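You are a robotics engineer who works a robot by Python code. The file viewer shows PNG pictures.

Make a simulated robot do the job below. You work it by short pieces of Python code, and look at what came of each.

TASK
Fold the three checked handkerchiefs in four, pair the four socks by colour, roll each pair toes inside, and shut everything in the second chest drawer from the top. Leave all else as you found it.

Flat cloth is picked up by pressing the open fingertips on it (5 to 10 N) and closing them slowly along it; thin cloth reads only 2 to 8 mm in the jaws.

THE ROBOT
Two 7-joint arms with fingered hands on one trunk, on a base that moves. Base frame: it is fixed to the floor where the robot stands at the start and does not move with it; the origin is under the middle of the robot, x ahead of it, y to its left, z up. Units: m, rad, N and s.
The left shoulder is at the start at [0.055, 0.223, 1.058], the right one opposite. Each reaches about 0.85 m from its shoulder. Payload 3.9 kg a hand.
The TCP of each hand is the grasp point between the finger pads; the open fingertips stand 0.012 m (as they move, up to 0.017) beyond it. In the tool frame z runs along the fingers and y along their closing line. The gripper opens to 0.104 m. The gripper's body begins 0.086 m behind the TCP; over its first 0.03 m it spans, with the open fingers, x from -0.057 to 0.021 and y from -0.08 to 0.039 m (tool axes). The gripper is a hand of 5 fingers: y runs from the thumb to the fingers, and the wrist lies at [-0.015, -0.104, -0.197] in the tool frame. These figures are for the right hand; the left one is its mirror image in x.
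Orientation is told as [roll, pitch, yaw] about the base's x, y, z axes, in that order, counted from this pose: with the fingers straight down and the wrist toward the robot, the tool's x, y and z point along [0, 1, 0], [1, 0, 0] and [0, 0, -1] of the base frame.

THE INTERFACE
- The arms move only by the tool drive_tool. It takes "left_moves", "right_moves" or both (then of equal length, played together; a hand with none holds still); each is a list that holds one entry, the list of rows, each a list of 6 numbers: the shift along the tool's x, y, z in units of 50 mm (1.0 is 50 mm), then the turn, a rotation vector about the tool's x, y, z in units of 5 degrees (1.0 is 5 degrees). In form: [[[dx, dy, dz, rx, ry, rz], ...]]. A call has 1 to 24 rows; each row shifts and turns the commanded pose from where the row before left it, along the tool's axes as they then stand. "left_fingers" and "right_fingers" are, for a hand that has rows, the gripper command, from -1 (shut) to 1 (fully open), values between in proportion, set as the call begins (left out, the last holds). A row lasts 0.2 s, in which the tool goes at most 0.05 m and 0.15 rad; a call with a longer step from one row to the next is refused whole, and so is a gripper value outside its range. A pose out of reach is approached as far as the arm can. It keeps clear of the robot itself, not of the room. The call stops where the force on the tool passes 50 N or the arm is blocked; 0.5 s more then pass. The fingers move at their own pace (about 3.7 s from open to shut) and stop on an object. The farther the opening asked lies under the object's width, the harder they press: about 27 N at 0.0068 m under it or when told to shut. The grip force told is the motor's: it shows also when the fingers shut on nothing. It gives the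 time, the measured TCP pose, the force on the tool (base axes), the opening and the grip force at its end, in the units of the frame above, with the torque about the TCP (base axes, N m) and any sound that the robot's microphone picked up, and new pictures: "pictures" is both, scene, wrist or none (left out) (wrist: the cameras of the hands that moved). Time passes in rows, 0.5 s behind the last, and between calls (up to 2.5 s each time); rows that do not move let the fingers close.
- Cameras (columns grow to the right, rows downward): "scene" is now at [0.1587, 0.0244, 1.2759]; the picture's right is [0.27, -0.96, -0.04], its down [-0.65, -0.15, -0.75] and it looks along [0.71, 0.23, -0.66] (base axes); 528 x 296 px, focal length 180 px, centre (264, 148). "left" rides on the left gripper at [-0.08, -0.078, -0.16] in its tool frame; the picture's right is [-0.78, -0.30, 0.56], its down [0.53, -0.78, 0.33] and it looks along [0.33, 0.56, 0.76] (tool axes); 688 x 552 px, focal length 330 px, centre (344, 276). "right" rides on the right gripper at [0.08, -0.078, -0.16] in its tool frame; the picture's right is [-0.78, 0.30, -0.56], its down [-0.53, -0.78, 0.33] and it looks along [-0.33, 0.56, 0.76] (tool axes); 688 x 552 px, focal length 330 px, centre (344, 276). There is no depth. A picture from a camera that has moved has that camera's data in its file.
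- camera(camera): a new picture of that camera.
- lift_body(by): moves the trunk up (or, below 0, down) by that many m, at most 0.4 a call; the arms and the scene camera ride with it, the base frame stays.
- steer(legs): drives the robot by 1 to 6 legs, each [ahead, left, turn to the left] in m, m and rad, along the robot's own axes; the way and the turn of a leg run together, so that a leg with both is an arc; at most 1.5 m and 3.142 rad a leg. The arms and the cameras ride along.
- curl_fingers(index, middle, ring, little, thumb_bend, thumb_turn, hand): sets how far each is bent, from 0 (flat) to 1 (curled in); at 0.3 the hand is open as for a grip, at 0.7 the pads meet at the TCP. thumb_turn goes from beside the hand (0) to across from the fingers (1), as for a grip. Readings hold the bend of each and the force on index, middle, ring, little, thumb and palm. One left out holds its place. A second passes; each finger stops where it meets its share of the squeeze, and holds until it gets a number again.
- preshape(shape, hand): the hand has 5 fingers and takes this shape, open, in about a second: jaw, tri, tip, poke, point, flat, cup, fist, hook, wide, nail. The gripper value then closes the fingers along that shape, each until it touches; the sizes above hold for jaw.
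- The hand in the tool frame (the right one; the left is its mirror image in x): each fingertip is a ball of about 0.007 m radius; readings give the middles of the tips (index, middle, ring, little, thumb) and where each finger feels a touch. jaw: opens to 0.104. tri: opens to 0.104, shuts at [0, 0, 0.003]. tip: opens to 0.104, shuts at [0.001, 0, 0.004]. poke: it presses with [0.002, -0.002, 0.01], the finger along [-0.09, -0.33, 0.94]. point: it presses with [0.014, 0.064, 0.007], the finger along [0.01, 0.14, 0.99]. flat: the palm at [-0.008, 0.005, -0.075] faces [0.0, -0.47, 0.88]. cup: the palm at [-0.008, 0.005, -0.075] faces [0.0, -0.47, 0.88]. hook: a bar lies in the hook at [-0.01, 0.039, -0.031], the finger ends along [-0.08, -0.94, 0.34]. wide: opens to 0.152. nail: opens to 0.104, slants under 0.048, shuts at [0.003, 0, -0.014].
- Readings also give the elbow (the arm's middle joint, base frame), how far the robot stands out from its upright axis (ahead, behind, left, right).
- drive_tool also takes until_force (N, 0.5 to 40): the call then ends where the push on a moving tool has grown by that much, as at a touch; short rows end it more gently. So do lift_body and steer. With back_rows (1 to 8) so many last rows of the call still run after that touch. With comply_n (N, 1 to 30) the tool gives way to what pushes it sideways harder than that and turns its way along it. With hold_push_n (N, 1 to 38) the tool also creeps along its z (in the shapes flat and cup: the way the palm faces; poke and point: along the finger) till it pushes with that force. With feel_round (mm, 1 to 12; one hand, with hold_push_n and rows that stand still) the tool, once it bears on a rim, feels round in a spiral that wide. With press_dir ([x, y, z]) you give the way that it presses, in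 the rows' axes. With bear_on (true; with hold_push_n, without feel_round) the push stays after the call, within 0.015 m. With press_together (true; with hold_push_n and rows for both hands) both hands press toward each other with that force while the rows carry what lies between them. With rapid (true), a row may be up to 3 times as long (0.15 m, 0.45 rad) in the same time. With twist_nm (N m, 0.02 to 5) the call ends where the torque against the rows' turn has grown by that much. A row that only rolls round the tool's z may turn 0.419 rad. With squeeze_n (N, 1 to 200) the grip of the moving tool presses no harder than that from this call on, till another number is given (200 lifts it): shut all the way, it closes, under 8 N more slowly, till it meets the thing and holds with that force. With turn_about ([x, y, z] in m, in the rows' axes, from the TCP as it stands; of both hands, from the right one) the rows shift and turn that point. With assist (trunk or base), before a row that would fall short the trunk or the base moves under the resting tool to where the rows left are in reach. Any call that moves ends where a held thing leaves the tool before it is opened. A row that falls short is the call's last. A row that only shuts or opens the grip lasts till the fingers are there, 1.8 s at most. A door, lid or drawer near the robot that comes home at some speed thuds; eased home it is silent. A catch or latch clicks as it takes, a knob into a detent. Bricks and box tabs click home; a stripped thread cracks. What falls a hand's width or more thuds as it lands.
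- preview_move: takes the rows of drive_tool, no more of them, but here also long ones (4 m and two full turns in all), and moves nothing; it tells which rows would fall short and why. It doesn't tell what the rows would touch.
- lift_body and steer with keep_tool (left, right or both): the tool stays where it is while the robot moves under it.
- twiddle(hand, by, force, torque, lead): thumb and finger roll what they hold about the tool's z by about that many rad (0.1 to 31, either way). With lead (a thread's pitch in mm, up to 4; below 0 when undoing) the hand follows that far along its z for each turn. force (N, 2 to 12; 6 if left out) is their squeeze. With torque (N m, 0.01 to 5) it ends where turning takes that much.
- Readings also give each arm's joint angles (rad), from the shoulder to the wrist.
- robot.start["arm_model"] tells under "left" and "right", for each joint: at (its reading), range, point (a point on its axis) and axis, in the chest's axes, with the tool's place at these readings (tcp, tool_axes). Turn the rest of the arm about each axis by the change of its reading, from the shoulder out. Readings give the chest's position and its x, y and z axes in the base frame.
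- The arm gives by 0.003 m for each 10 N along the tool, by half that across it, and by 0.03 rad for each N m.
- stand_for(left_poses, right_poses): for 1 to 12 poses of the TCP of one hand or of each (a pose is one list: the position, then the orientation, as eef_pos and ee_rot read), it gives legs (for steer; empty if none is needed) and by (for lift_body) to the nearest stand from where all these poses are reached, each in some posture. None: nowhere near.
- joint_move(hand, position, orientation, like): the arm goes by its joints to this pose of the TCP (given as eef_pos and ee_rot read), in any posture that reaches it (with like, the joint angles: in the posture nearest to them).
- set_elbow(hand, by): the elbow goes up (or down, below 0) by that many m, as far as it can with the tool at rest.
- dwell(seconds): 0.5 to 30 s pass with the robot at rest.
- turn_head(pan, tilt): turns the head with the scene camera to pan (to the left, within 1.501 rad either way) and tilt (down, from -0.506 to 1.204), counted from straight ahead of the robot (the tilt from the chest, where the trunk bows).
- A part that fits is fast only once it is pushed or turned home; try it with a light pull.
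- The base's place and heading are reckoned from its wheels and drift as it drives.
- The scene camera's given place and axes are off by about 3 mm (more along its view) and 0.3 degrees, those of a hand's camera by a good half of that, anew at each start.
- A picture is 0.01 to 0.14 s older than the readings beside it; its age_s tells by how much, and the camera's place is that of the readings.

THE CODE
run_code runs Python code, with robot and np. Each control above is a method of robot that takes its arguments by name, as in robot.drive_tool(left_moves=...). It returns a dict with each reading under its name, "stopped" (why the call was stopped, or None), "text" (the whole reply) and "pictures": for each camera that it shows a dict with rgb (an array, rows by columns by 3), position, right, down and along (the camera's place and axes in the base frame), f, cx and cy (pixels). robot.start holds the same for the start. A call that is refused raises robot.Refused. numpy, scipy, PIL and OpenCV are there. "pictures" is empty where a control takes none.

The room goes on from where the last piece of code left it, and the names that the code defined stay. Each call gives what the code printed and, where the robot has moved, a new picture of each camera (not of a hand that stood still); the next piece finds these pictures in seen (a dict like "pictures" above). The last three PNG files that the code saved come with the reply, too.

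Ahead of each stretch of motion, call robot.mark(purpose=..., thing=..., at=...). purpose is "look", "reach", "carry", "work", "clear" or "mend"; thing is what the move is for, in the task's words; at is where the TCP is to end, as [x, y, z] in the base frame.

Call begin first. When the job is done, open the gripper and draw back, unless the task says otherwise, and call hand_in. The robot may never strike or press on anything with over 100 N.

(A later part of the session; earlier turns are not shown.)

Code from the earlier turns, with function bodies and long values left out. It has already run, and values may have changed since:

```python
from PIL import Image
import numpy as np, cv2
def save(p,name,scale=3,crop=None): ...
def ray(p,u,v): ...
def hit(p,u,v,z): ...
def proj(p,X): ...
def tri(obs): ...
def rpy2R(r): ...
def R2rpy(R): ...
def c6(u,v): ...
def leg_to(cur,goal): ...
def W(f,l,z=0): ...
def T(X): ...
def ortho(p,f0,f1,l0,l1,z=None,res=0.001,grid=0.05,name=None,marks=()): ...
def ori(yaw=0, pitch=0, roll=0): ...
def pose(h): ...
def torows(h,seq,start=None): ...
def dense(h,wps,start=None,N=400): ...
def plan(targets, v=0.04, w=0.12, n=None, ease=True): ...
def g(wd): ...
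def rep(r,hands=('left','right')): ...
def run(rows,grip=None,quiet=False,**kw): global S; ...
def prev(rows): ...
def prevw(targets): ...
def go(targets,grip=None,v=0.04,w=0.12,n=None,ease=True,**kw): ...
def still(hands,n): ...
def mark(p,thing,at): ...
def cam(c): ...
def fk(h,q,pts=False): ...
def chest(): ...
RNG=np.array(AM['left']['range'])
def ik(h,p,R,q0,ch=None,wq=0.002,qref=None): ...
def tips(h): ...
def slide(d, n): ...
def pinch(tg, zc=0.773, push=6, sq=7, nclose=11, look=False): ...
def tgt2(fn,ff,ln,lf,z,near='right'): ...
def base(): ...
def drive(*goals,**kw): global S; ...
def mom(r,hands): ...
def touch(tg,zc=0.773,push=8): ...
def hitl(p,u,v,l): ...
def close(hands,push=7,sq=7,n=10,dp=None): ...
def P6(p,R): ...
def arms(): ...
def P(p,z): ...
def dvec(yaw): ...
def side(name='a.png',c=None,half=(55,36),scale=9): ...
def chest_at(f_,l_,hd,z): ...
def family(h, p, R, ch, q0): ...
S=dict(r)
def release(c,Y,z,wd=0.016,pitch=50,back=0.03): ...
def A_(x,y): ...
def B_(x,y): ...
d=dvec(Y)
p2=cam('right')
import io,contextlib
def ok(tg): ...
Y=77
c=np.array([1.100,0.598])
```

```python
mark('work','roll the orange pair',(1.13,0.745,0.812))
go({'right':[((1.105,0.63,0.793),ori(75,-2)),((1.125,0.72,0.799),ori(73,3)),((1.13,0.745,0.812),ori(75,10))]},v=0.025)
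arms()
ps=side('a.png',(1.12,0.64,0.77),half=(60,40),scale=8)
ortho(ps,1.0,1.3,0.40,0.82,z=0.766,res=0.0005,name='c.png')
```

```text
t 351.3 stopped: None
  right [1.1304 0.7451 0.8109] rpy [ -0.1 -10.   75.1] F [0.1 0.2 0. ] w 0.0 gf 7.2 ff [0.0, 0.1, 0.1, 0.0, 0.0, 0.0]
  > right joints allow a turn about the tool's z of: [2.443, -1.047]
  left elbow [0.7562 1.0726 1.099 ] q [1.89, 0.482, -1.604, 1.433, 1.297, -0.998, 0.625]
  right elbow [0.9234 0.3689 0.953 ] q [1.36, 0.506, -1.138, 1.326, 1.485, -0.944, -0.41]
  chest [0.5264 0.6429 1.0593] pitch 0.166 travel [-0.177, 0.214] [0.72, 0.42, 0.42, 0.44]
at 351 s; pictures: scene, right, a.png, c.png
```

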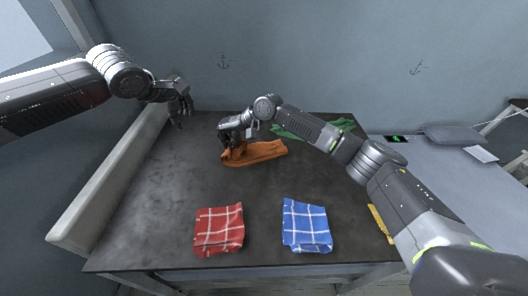

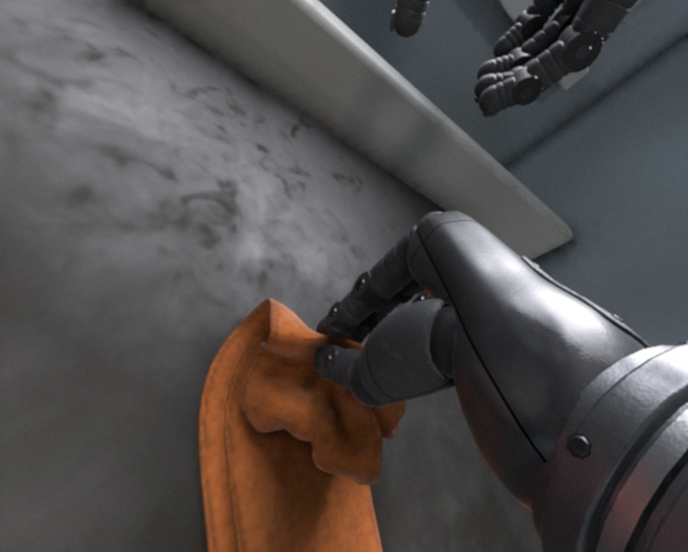

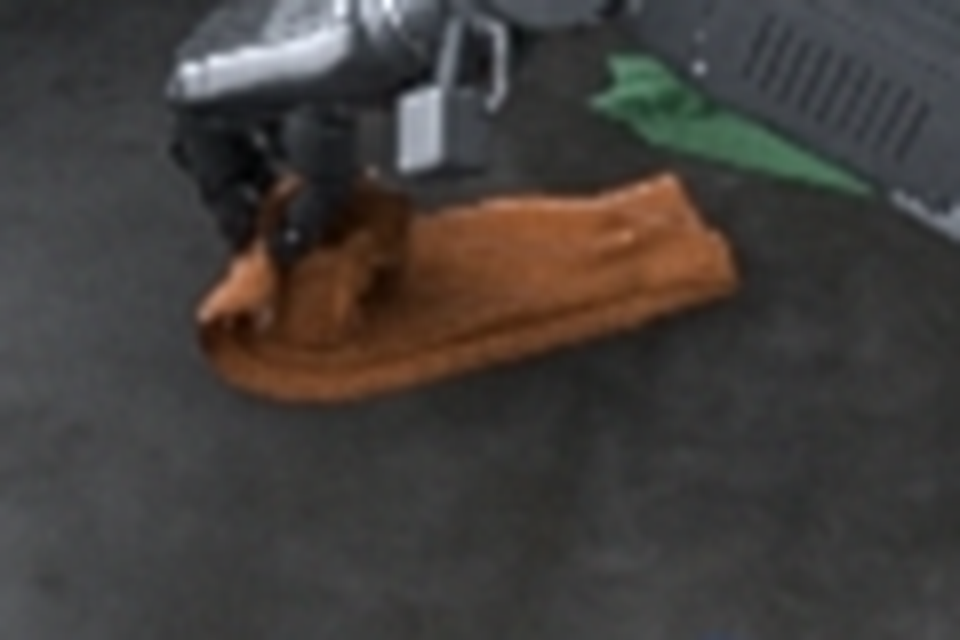

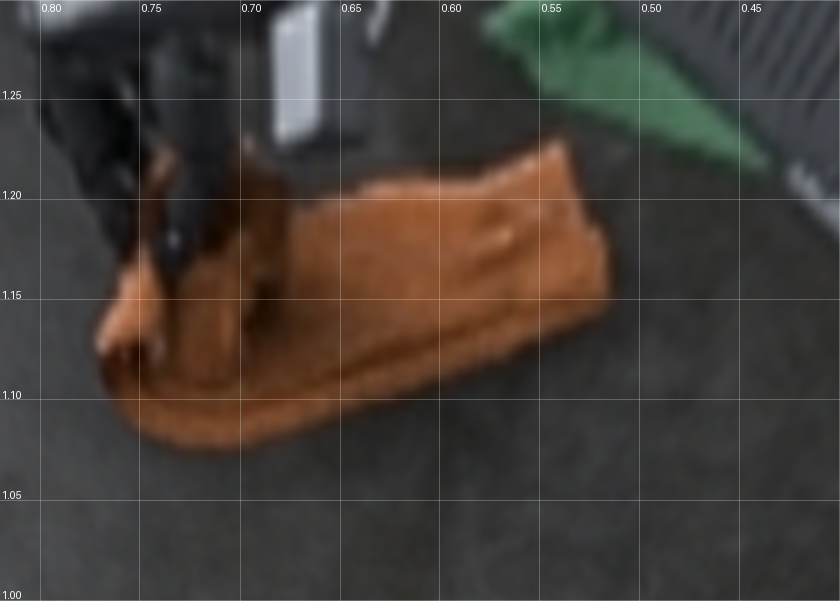

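```python
tg={'right':[((1.133,0.728,0.830),ori(80,24)),((1.139,0.69,0.840),ori(88,38)),((1.149,0.648,0.826),ori(96,44)),((1.155,0.622,0.802),ori(99,45))]}
if ok(tg):
    mark('work','roll the orange pair',(1.155,0.622,0.802))
    go(tg,v=0.016,w=0.12)
    arms()
    side('a.png',(1.14,0.62,0.77),half=(50,34),scale=9)
    save(cam('right'),'b.png',3,(150,220,450,470))
else: print(prevw(tg)['text'])
```

```text
t 354.2 stopped: None
  right [1.1548 0.6211 0.8014] rpy [ -0.1 -45.1  99. ] F [-1.1  0.3  1.6] w 0.0 gf 7.1 ff [0.0, 0.0, 0.0, 0.0, 0.0, 0.1]
  > right joints allow a turn about the tool's z of: [1.222, -0.175]
  left elbow [0.7562 1.0726 1.099 ] q [1.89, 0.482, -1.604, 1.433, 1.297, -0.998, 0.625]
  right elbow [0.9024 0.3666 0.905 ] q [1.157, 0.476, -0.623, 0.637, 2.203, -1.518, -1.641]
  chest [0.5263 0.6424 1.0593] pitch 0.166 travel [-0.177, 0.214] [0.72, 0.42, 0.42, 0.45]
at 354 s; pictures: scene, right, a.png, b.png
```

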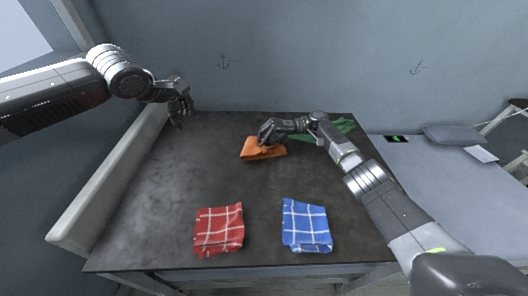

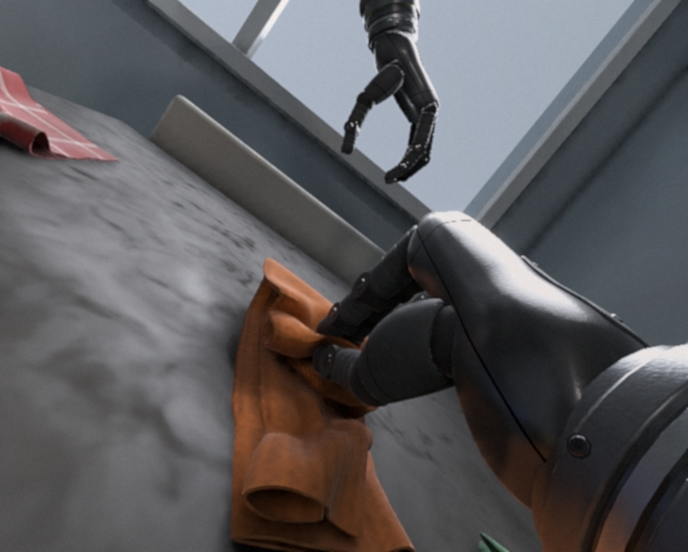

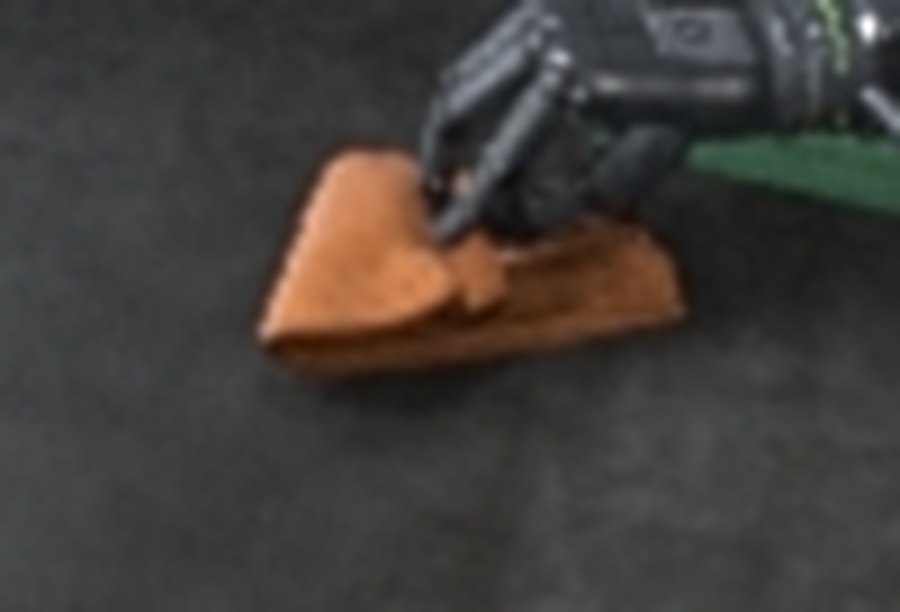

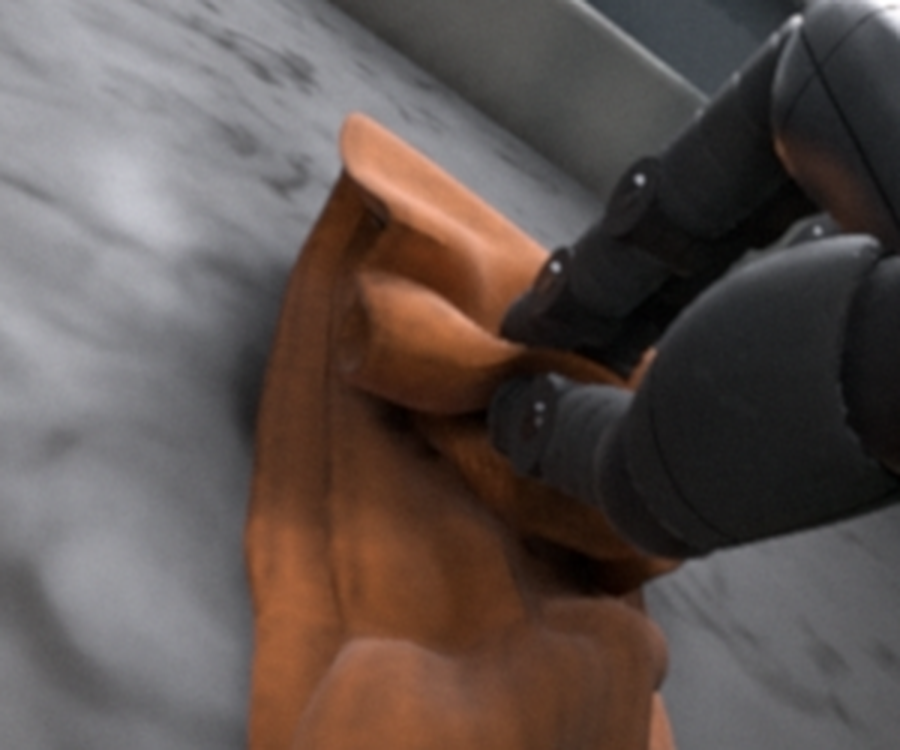

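```python
ps=cam('scene'); p1=cam('right')
ortho(ps,1.02,1.28,0.46,0.78,z=0.772,res=0.0004,name='c.png')
X,e=tri([(p1,268,260),(ps,239.3,155.3)]);print(T(X),e)
from PIL import ImageEnhance
im=Image.fromarray(p1['rgb']).crop((200,240,460,552)).resize((260*3,312*3),Image.LANCZOS); ImageEnhance.Brightness(im).enhance(1.8).save('b.png')
```

```text
[1.0973 0.6992 0.7985] [array([ 5.8, -0.9]), array([0.2, 1.3])]
at 354 s; pictures: c.png, b.png
```

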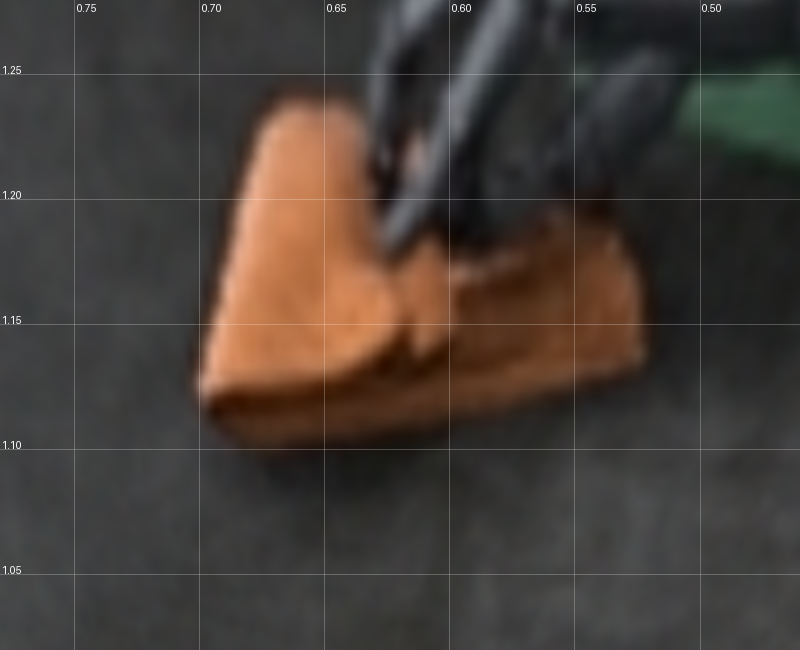

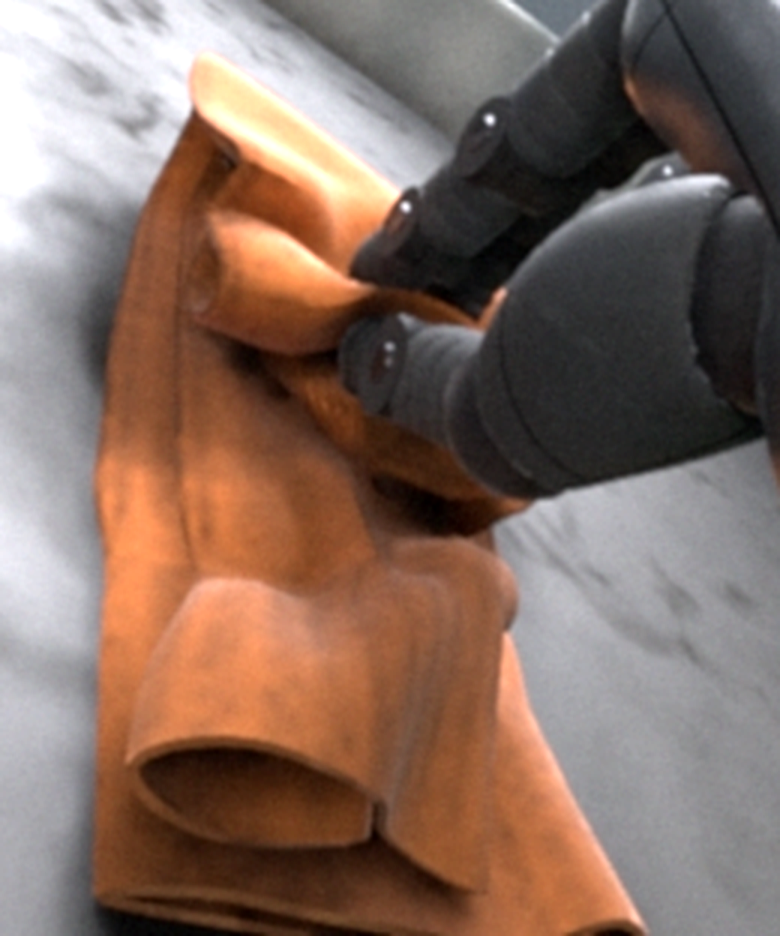

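```python
for nm,(x,y) in {'far low':(490,520),'far':(525,500),'mid':(380,478),'near':(280,380),'dark':(440,530),'cuff far':(483,890),'cuff near':(130,760),'bot near':(97,895)}.items():
    print(nm,[T(hit(p1,200+x/3,240+y/3,z)).round(3).tolist() for z in (0.768,0.776,0.784)])
print(tips('right'))
```

```text
far low [[1.199, 0.624, 0.768], [1.19, 0.608, 0.776], [1.181, 0.592, 0.784]]
far [[1.212, 0.642, 0.768], [1.202, 0.624, 0.776], [1.192, 0.606, 0.784]]
mid [[1.17, 0.614, 0.768], [1.164, 0.599, 0.776], [1.158, 0.584, 0.784]]
near [[1.145, 0.626, 0.768], [1.141, 0.61, 0.776], [1.137, 0.594, 0.784]]
dark [[1.184, 0.61, 0.768], [1.177, 0.595, 0.776], [1.17, 0.58, 0.784]]
cuff far [[1.185, 0.54, 0.768], [1.178, 0.532, 0.776], [1.17, 0.523, 0.784]]
cuff near [[1.135, 0.533, 0.768], [1.132, 0.525, 0.776], [1.129, 0.517, 0.784]]
bot near [[1.136, 0.518, 0.768], [1.133, 0.512, 0.776], [1.13, 0.505, 0.784]]
[[1.1497 0.6234 0.8003]
 [1.1651 0.6266 0.8   ]
 [1.1826 0.6248 0.8011]
 [1.1974 0.6215 0.8109]
 [1.1562 0.6141 0.7884]]
at 354 s; pictures: none, as the robot has not moved
```

```python
Y=99;d=dvec(Y)
c=T(pose('right')[0])[:2]
tg={'right':[(P(c+0.012*d,0.800),ori(Y-1,44))]}
print(ok(tg))
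go(tg,n=2,quiet=True)
rows=plan({'right':[(P(c+0.018*d,0.802),ori(Y-2,43))]},n=1);rows['right']+=[[0.]*6]
run(rows,grip={'right':0.024},quiet=True)
print(tips('right'))
side('a.png',(1.14,0.62,0.77),half=(50,34),scale=9)
p1=cam('right')
im=Image.fromarray(p1['rgb']).crop((200,240,460,552)).resize((260*3,312*3),Image.LANCZOS); ImageEnhance.Brightness(im).enhance(1.6).save('b.png')
```

```text
True
[[1.1494 0.62   0.8115]
 [1.1654 0.6219 0.8123]
 [1.1835 0.622  0.815 ]
 [1.1981 0.6164 0.8256]
 [1.1584 0.592  0.7863]]
at 356 s; pictures: scene, right, a.png, b.png
```

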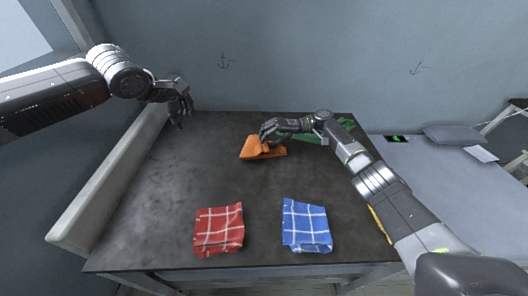

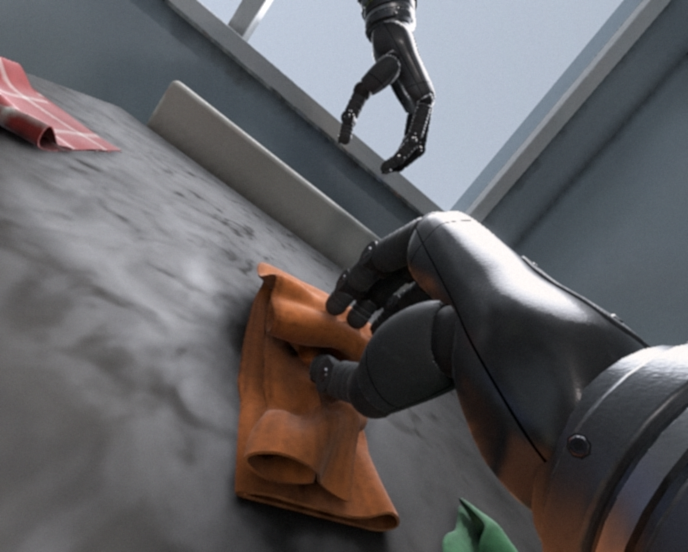

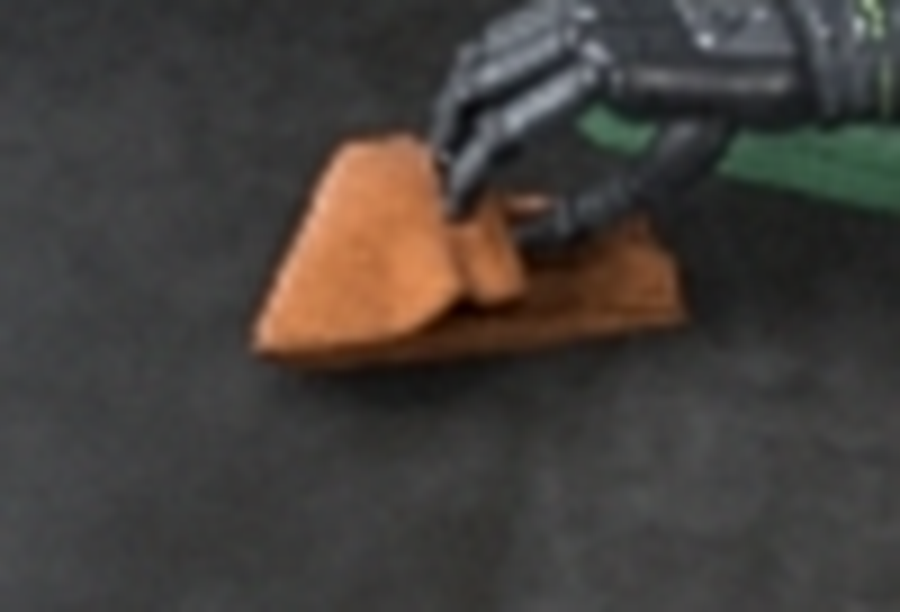

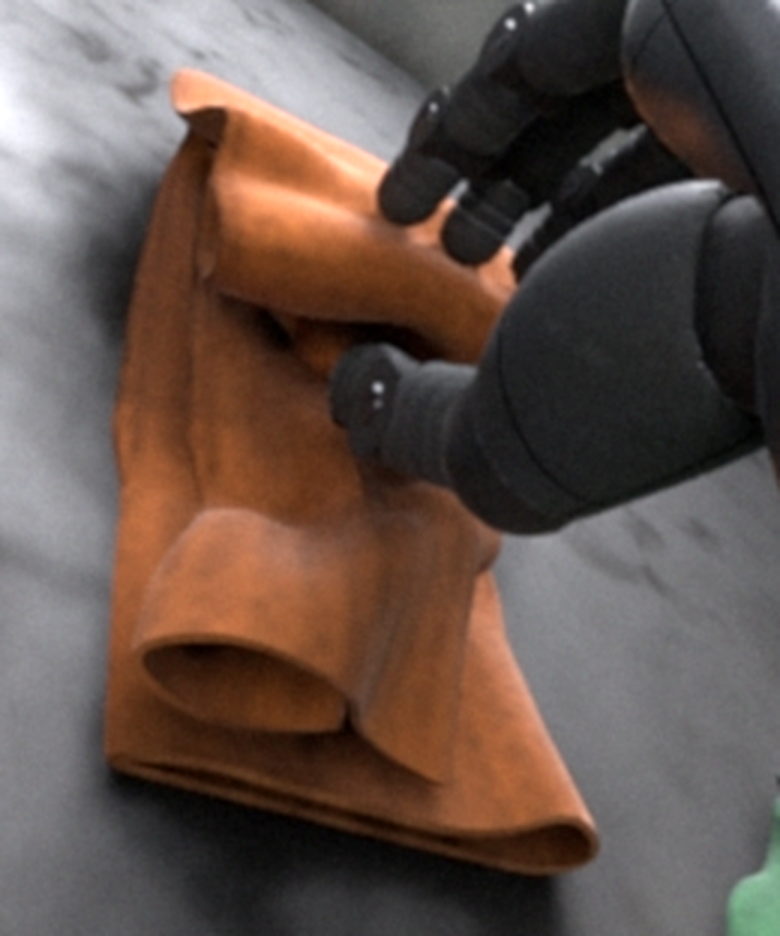

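```python
Y=96;d=dvec(Y)
c=T(pose('right')[0])[:2]
tg={'right':[(P(c+0.014*d,0.812),ori(Y-2,37)),(P(c+0.008*d,0.85),ori(88,18)),((1.145,0.672,0.845),ori(78,-6))]}
print(ok(tg))
mark('reach','fold of the orange pair',(1.145,0.672,0.845))
go(tg,grip={'right':0.04},v=0.02,w=0.14)
p2=cam('right')
ortho(p2,1.04,1.26,0.50,0.75,z=0.785,res=0.0003,name='c.png')
ps2=side('a.png',(1.14,0.62,0.77),half=(50,34),scale=9)
print(tips('right'))
```

```text
True
t 358.9 stopped: None
  right [1.1455 0.6724 0.8445] rpy [-0.4  6.2 77.9] F [0.5 0.1 0.2] w 0.0382 gf 0.0 ff [0.1, 0.0, 0.1, 0.1, 0.0, 0.0]
  > right joints allow a turn about the tool's z of: [2.793, -0.698]
[[1.145  0.6995 0.8378]
 [1.1628 0.6967 0.8376]
 [1.1781 0.6928 0.8423]
 [1.1929 0.6932 0.8545]
 [1.1404 0.6456 0.8445]]
at 359 s; pictures: scene, right, c.png, a.png
```

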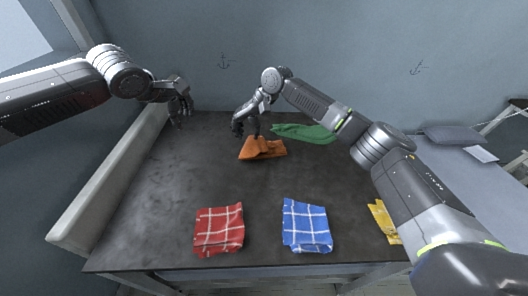

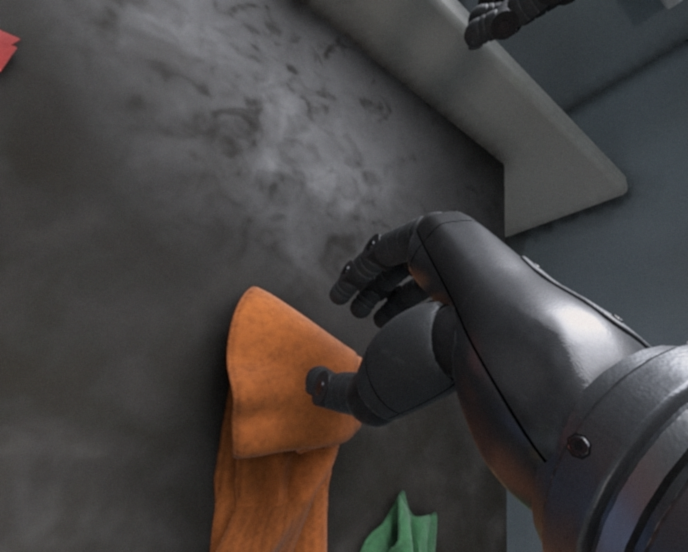

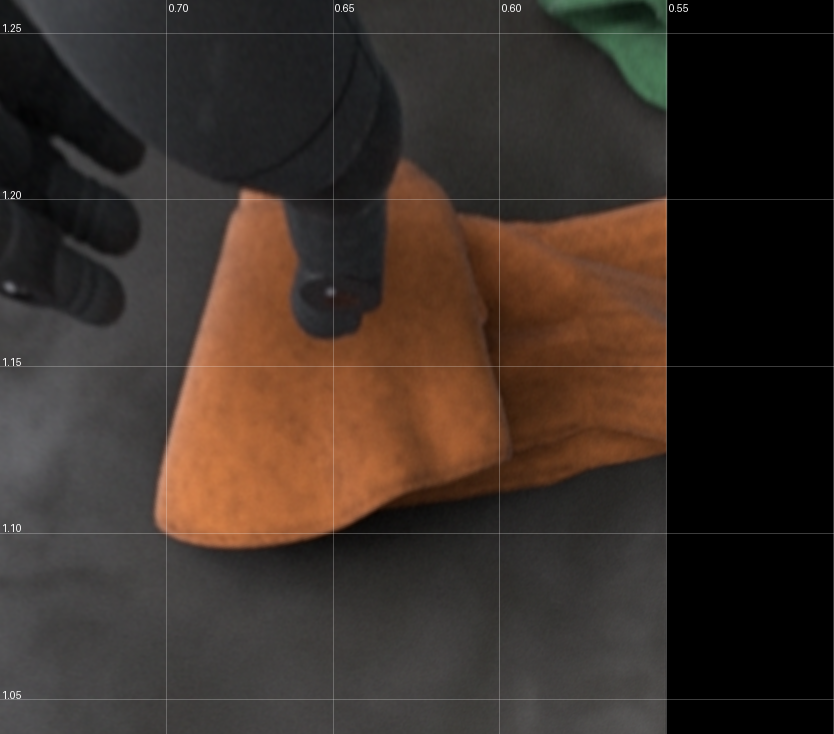

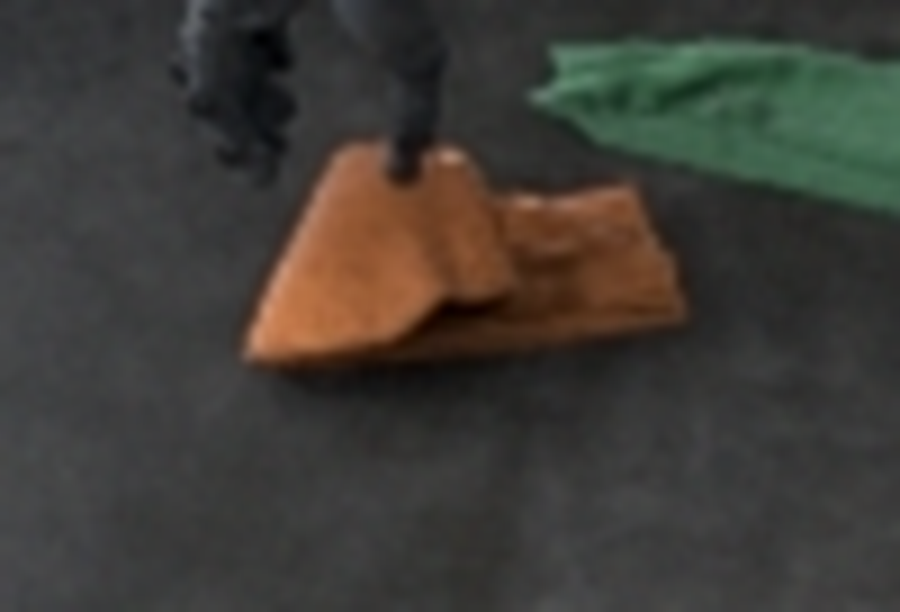

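```python
Y=77
c=np.array([1.146,0.679])
print(ok({'right':[(P(c,0.78),ori(Y,-11)),((1.15,0.66,0.82),ori(80,12)),((1.158,0.61,0.845),ori(88,34)),((1.167,0.565,0.83),ori(93,40)),((1.172,0.54,0.806),ori(95,42))]}))
mark('reach','fold of the orange pair',(c[0],c[1],0.78))
go({'right':[(P(c,0.792),ori(Y,-11))]},v=0.02,quiet=True)
mark('work','roll the orange pair',(c[0],c[1],0.78))
touch({'right':(c,ori(Y,-11))},zc=0.780,push=4)
close(['right'],push=4,sq=7,n=7)
side('a.png',(1.14,0.62,0.77),half=(50,34),scale=9)
```

```text
True
t 361.5 stopped: None
  right [1.1461 0.6788 0.7804] rpy [ 0.1 11.4 76.7] F [0.3 0.1 1.3] w 0.0411 gf 7.5 ff [0.0, 0.1, 0.0, 0.0, 0.1, 0.1]
  > left_mean force: [0.06, -0.19, 0.0]
  > right_mean force: [0.29, -0.13, 1.22]
  > right joints allow a turn about the tool's z of: [2.618, -0.698]
  right Fz 1.3 M tool [ 0.14  0.02 -0.07] tip z [0.7715 0.7709 0.7756 0.788  0.7839]
t 364.5 stopped: None
  right [1.1454 0.6781 0.7784] rpy [ 0.1 11.3 76.8] F [-0.5 -0.   4.2] w 0.0131 gf 6.4 ff [0.0, 0.1, 0.0, 0.1, 0.0, 0.0]
  > left_mean force: [0.12, -0.21, -0.05]
  > right_mean force: [-0.07, 0.34, 4.14]
  > right joints allow a turn about the tool's z of: [2.618, -0.698]
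right [[0.0055, 0.011, 0.0031], [-0.0114, 0.0123, 0.0036], [0.0012, -0.011, 0.0021]]
at 364 s; pictures: scene, right, a.png
```

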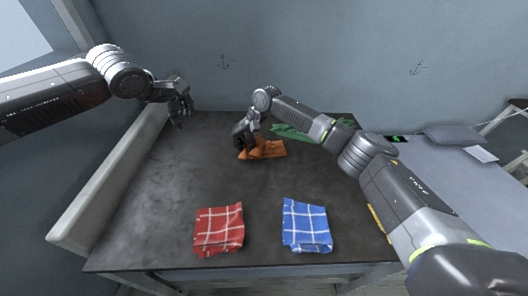

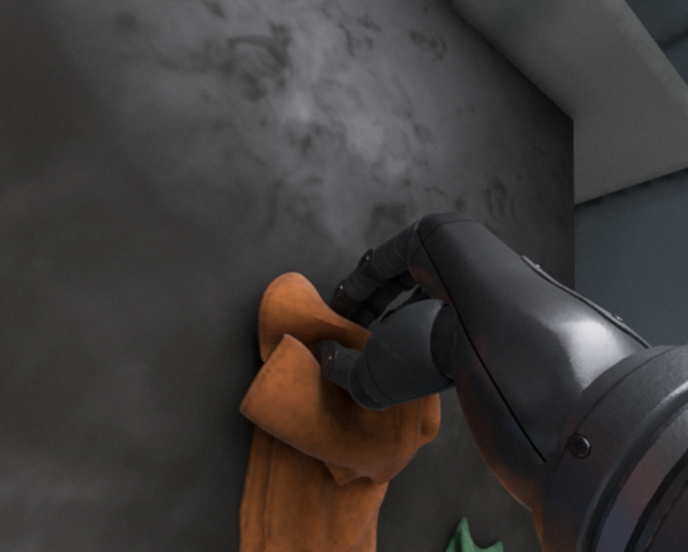

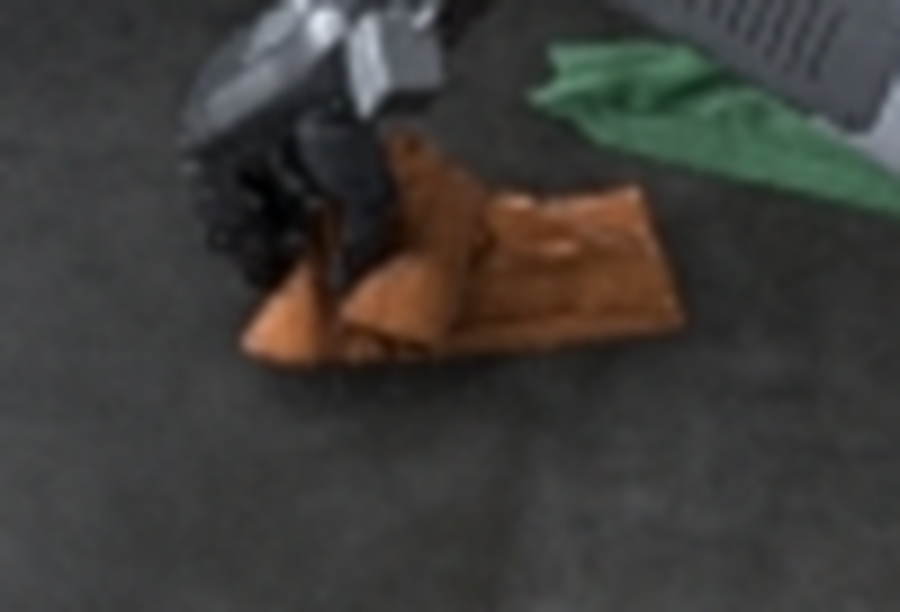

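```python
tg={'right':[((1.149,0.665,0.815),ori(80,8)),((1.157,0.618,0.845),ori(88,33)),((1.166,0.572,0.832),ori(93,41)),((1.171,0.548,0.808),ori(95,43))]}
if ok(tg):
    mark('work','roll the orange pair',(1.171,0.548,0.808))
    go(tg,v=0.016,w=0.12)
    arms()
    side('a.png',(1.15,0.58,0.77),half=(50,34),scale=9)
    p1=cam('right')
    im=Image.fromarray(p1['rgb']).crop((200,240,460,552)).resize((260*3,312*3),Image.LANCZOS); ImageEnhance.Brightness(im).enhance(1.6).save('b.png')
else: print(prevw(tg)['text'])
```

```text
t 367.7 stopped: None
  right [1.172  0.5475 0.8061] rpy [ -0.2 -43.4  95.2] F [-0.9  0.2  1.3] w 0.0117 gf 6.7 ff [0.1, 0.0, 0.1, 0.0, 0.0, 0.1]
  > right joints allow a turn about the tool's z of: [1.222, 0.0]
  left elbow [0.7562 1.0726 1.099 ] q [1.89, 0.482, -1.604, 1.433, 1.297, -0.998, 0.625]
  right elbow [0.9018 0.3399 0.92  ] q [1.183, 0.564, -0.576, 0.55, 2.176, -1.6, -1.667]
  chest [0.5264 0.6421 1.0594] pitch 0.166 travel [-0.177, 0.214] [0.72, 0.42, 0.42, 0.52]
at 368 s; pictures: scene, right, a.png, b.png
```

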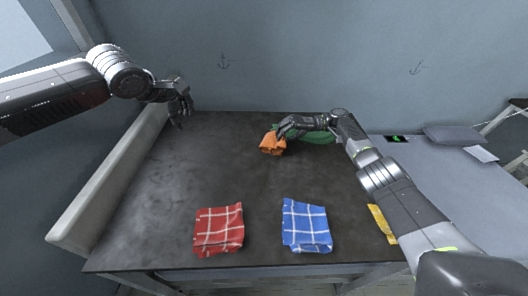

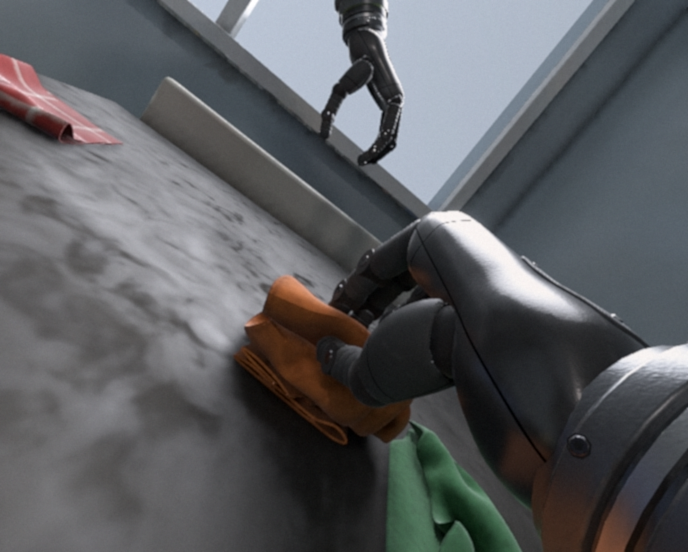

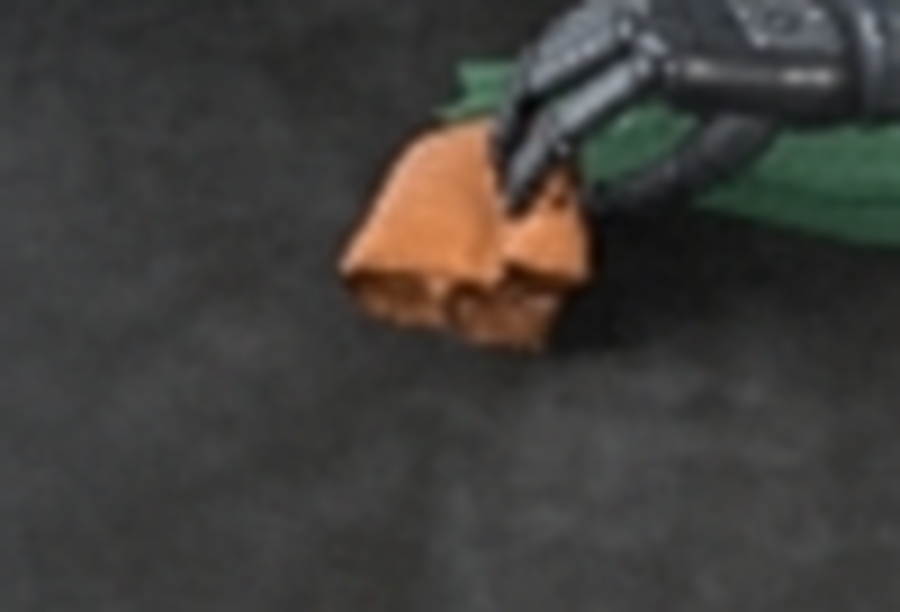

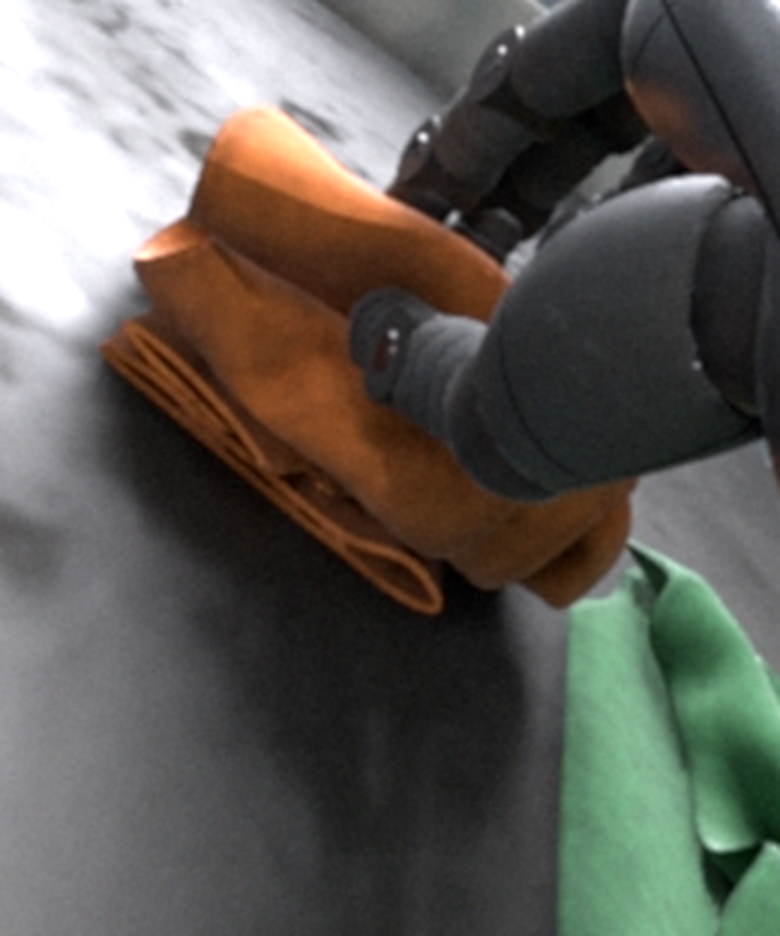

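```python
Y=94;d=dvec(Y)
c=T(pose('right')[0])[:2]
rows=plan({'right':[(P(c+0.006*d+[-0.003,0],0.805),ori(Y-1,42))]},n=1);rows['right']+=[[0.]*6]
run(rows,grip={'right':0.034},quiet=True)
print(tips('right'))
side('a.png',(1.15,0.58,0.77),half=(50,34),scale=9)
p1=cam('right')
im=Image.fromarray(p1['rgb']).crop((200,240,460,552)).resize((260*3,312*3),Image.LANCZOS); ImageEnhance.Brightness(im).enhance(1.6).save('b.png')
```

```text
[[1.1628 0.5618 0.8167]
 [1.1797 0.5628 0.8171]
 [1.1974 0.5602 0.8196]
 [1.2122 0.5548 0.8291]
 [1.1712 0.5255 0.7859]]
at 372 s; pictures: scene, right, a.png, b.png
```

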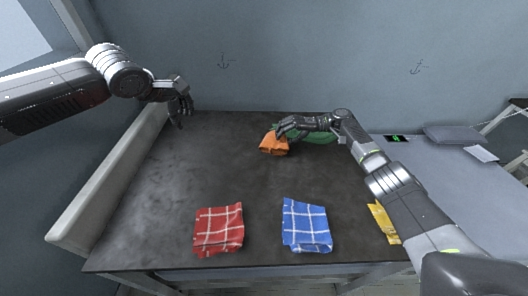

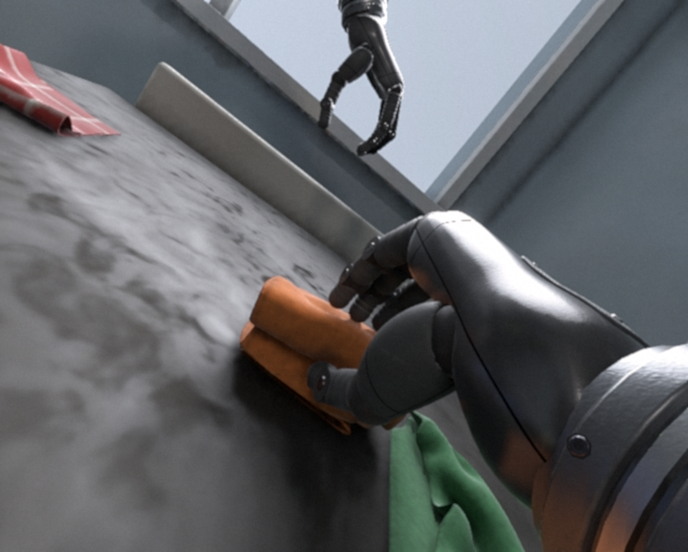

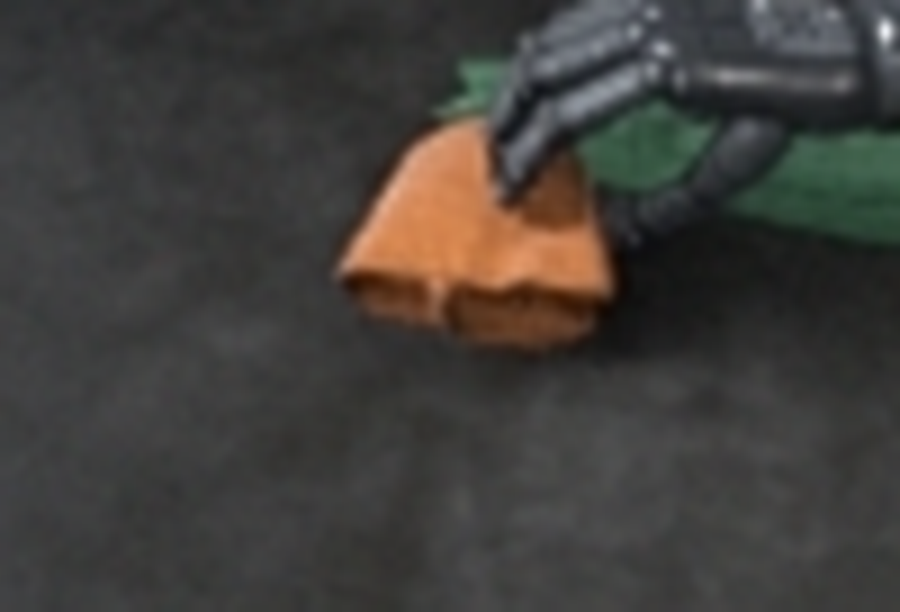

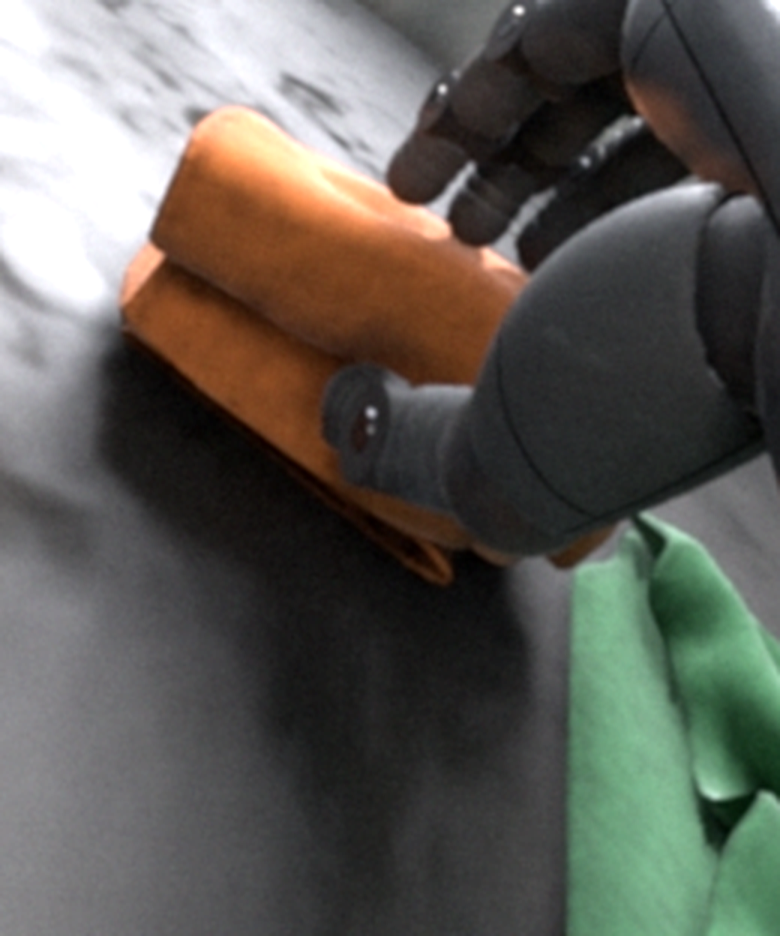

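```python
print(RNG)
qR=np.array(S['right_joint angles']);qL=np.array(S['left_joint angles'])
qR0=np.array([1.3,0.7,-1.0,1.2,1.7,-1.1,-0.7])
qL0=np.array([1.3,0.7,-1.0,1.2,1.7,-1.1,-0.7])
for lb in (0.33,0.40):
  for hd in (8,15):
    for z in (0.92,0.98,1.04):
        ch=chest_at(0.509,lb,hd,z);s='lb %.2f hd %d z %.2f:'%(lb,hd,z)
        for h,p,R,q0 in [('right',(1.283,0.335,0.772),ori(100,0),qR0),('right',(1.283,0.335,0.772),ori(90,0),qR0),('left',(1.185,0.57,0.775),ori(-88,0),qL0),('left',(1.185,0.57,0.775),ori(-75,0),qL0),('right',(1.09,0.24,0.805),ori(95,43),qR)]:
            q,ep,er=ik(h,W(*p),R,q0,ch)
            el=T(ch[1]@fk(h,q,True)[2][3]+ch[0])
            s+=' | %s %.3f %.2f q4 %.2f q6 %.2f ez %.2f'%(h[0],ep,er,q[3],q[5],el[2])
        print(s)
```

```text
[[-1.1519  2.9671]
 [-0.4014  2.5656]
 [-2.5656  2.5656]
 [ 0.0349  2.5133]
 [-2.8623  2.8623]
 [-2.0071  2.0071]
 [-3.002   3.002 ]]
lb 0.33 hd 8 z 0.92: | r 0.016 0.09 q4 0.13 q6 -1.56 ez 0.94 | r 0.008 0.04 q4 0.13 q6 -1.50 ez 0.94 | l 0.000 0.00 q4 0.65 q6 -1.69 ez 0.90 | l 0.000 0.00 q4 0.88 q6 -1.55 ez 0.88 | r 0.000 0.00 q4 1.58 q6 -1.26 ez 0.77
lb 0.33 hd 8 z 0.98: | r 0.027 0.15 q4 0.13 q6 -1.42 ez 0.97 | r 0.019 0.11 q4 0.13 q6 -1.36 ez 0.97 | l 0.002 0.01 q4 0.15 q6 -1.64 ez 0.97 | l 0.000 0.00 q4 0.62 q6 -1.48 ez 0.93 | r 0.000 0.00 q4 1.40 q6 -1.30 ez 0.81
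lb 0.33 hd 8 z 1.04: | r 0.040 0.22 q4 0.13 q6 -1.27 ez 1.00 | r 0.032 0.17 q4 0.13 q6 -1.21 ez 1.00 | l 0.014 0.08 q4 0.13 q6 -1.49 ez 1.00 | l 0.004 0.02 q4 0.14 q6 -1.42 ez 1.00 | r 0.000 0.00 q4 1.18 q6 -1.36 ez 0.86
lb 0.33 hd 15 z 0.92: | r 0.004 0.02 q4 0.14 q6 -1.64 ez 0.94 | r 0.000 0.00 q4 0.48 q6 -1.54 ez 0.91 | l 0.003 0.02 q4 0.14 q6 -1.70 ez 0.94 | l 0.000 0.00 q4 0.60 q6 -1.56 ez 0.90 | r 0.000 0.00 q4 1.67 q6 -1.21 ez 0.79
lb 0.33 hd 15 z 0.98: | r 0.015 0.09 q4 0.13 q6 -1.50 ez 0.97 | r 0.007 0.04 q4 0.13 q6 -1.44 ez 0.97 | l 0.014 0.08 q4 0.13 q6 -1.57 ez 0.97 | l 0.004 0.02 q4 0.14 q6 -1.49 ez 0.97 | r 0.000 0.00 q4 1.51 q6 -1.24 ez 0.83
lb 0.33 hd 15 z 1.04: | r 0.028 0.15 q4 0.13 q6 -1.35 ez 1.00 | r 0.020 0.11 q4 0.13 q6 -1.29 ez 1.00 | l 0.027 0.15 q4 0.13 q6 -1.42 ez 1.00 | l 0.016 0.09 q4 0.13 q6 -1.34 ez 1.00 | r 0.000 0.00 q4 1.31 q6 -1.30 ez 0.87
lb 0.40 hd 8 z 0.92: | r 0.012 0.07 q4 0.13 q6 -1.65 ez 0.94 | r 0.004 0.02 q4 0.14 q6 -1.59 ez 0.94 | l 0.000 0.00 q4 0.74 q6 -1.62 ez 0.89 | l 0.000 0.00 q4 0.95 q6 -1.48 ez 0.88 | r 0.000 0.00 q4 1.49 q6 -1.40 ez 0.78
lb 0.40 hd 8 z 0.98: | r 0.024 0.13 q4 0.13 q6 -1.50 ez 0.97 | r 0.016 0.09 q4 0.13 q6 -1.44 ez 0.97 | l 0.000 0.00 q4 0.37 q6 -1.57 ez 0.95 | l 0.000 0.00 q4 0.73 q6 -1.41 ez 0.93 | r 0.000 0.00 q4 1.31 q6 -1.44 ez 0.83
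lb 0.40 hd 8 z 1.04: | r 0.036 0.20 q4 0.13 q6 -1.36 ez 1.00 | r 0.028 0.16 q4 0.13 q6 -1.29 ez 1.00 | l 0.011 0.06 q4 0.13 q6 -1.45 ez 1.00 | l 0.000 0.00 q4 0.24 q6 -1.36 ez 0.99 | r 0.000 0.00 q4 1.08 q6 -1.50 ez 0.87
lb 0.40 hd 15 z 0.92: | r 0.001 0.01 q4 0.16 q6 -1.72 ez 0.94 | r 0.000 0.00 q4 0.57 q6 -1.60 ez 0.90 | l 0.000 0.00 q4 0.26 q6 -1.64 ez 0.93 | l 0.000 0.00 q4 0.68 q6 -1.48 ez 0.90 | r 0.000 0.00 q4 1.56 q6 -1.35 ez 0.81
lb 0.40 hd 15 z 0.98: | r 0.012 0.07 q4 0.13 q6 -1.58 ez 0.97 | r 0.004 0.02 q4 0.14 q6 -1.52 ez 0.97 | l 0.011 0.06 q4 0.13 q6 -1.52 ez 0.97 | l 0.000 0.00 q4 0.22 q6 -1.44 ez 0.96 | r 0.000 0.00 q4 1.40 q6 -1.39 ez 0.84
lb 0.40 hd 15 z 1.04: | r 0.025 0.14 q4 0.13 q6 -1.43 ez 1.00 | r 0.017 0.09 q4 0.13 q6 -1.37 ez 1.00 | l 0.023 0.13 q4 0.13 q6 -1.38 ez 1.00 | l 0.013 0.07 q4 0.13 q6 -1.30 ez 1.00 | r 0.000 0.00 q4 1.20 q6 -1.44 ez 0.88
at 372 s; pictures: none, as the robot has not moved
```

```python
Y=93;d=dvec(Y)
c=T(pose('right')[0])[:2]
pl0,Rl0=pose('left');pl0=T(pl0)
tg={'right':[(P(c+0.016*d+[-0.004,0],0.815),ori(91,36)),(P(c+0.02*d+[-0.004,0],0.87),ori(90,15)),((1.165,0.565,0.97),ori(88,0))],
    'left':[((1.118,0.858,0.935),ori(-14,5)),((1.11,0.85,0.96),ori(-38,3)),((1.09,0.83,1.0),ori(-72,0))]}
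o=prevw(tg);print('every row' in o['text'])
if ok(tg):
    mark('clear','orange roll',(1.165,0.565,0.97))
    go(tg,grip={'right':0.104,'left':0.104},v=0.035,w=0.14)
    arms()
    ps=cam('scene')
    ortho(ps,1.0,1.44,0.12,0.72,z=0.765,res=0.0007,name='c.png')
```

```text
3 rows: every row is in reach
left fingertips at the last pose, as now bent (base frame): [[0.562, -1.233, 0.996], [0.564, -1.25, 0.996], [0.565, -1.267, 1.0], [0.565, -1.282, 1.012], [0.624, -1.233, 0.997]]
right fingertips at the last pose, as now bent (base frame): [[0.342, -1.254, 0.967], [0.338, -1.271, 0.967], [0.334, -1.287, 0.971], [0.332, -1.302, 0.983], [0.293, -1.248, 0.967]]
True
t 376.0 stopped: None
  right [1.1644 0.5643 0.9702] rpy [ 0.1 -0.3 88.3] F [0.4 0.2 0. ] w 0.0984 gf 0.1 ff [0.1, 0.0, 0.0, 0.1, 0.0, 0.0]
  left [1.0895 0.8314 0.9995] rpy [ -0.   -0.3 -71.9] F [0.9 0.3 0. ] w 0.0972 gf 0.1 ff [0.1, 0.0, 0.1, 0.0, 0.0, 0.0]
  > left joints allow a turn about the tool's z of: [0.349, -2.967]
  > right joints allow a turn about the tool's z of: [3.316, -0.524]
  left elbow [0.7919 1.0187 1.103 ] q [1.873, 0.281, -1.297, 0.895, 1.974, -1.466, -0.84]
  right elbow [0.9283 0.3301 1.044 ] q [1.656, 0.639, -0.948, 1.038, 1.726, -1.616, -0.853]
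  chest [0.5264 0.6421 1.0597] pitch 0.166 travel [-0.177, 0.214] [0.68, 0.42, 0.37, 0.48]
at 376 s; pictures: scene, right, left, c.png
```

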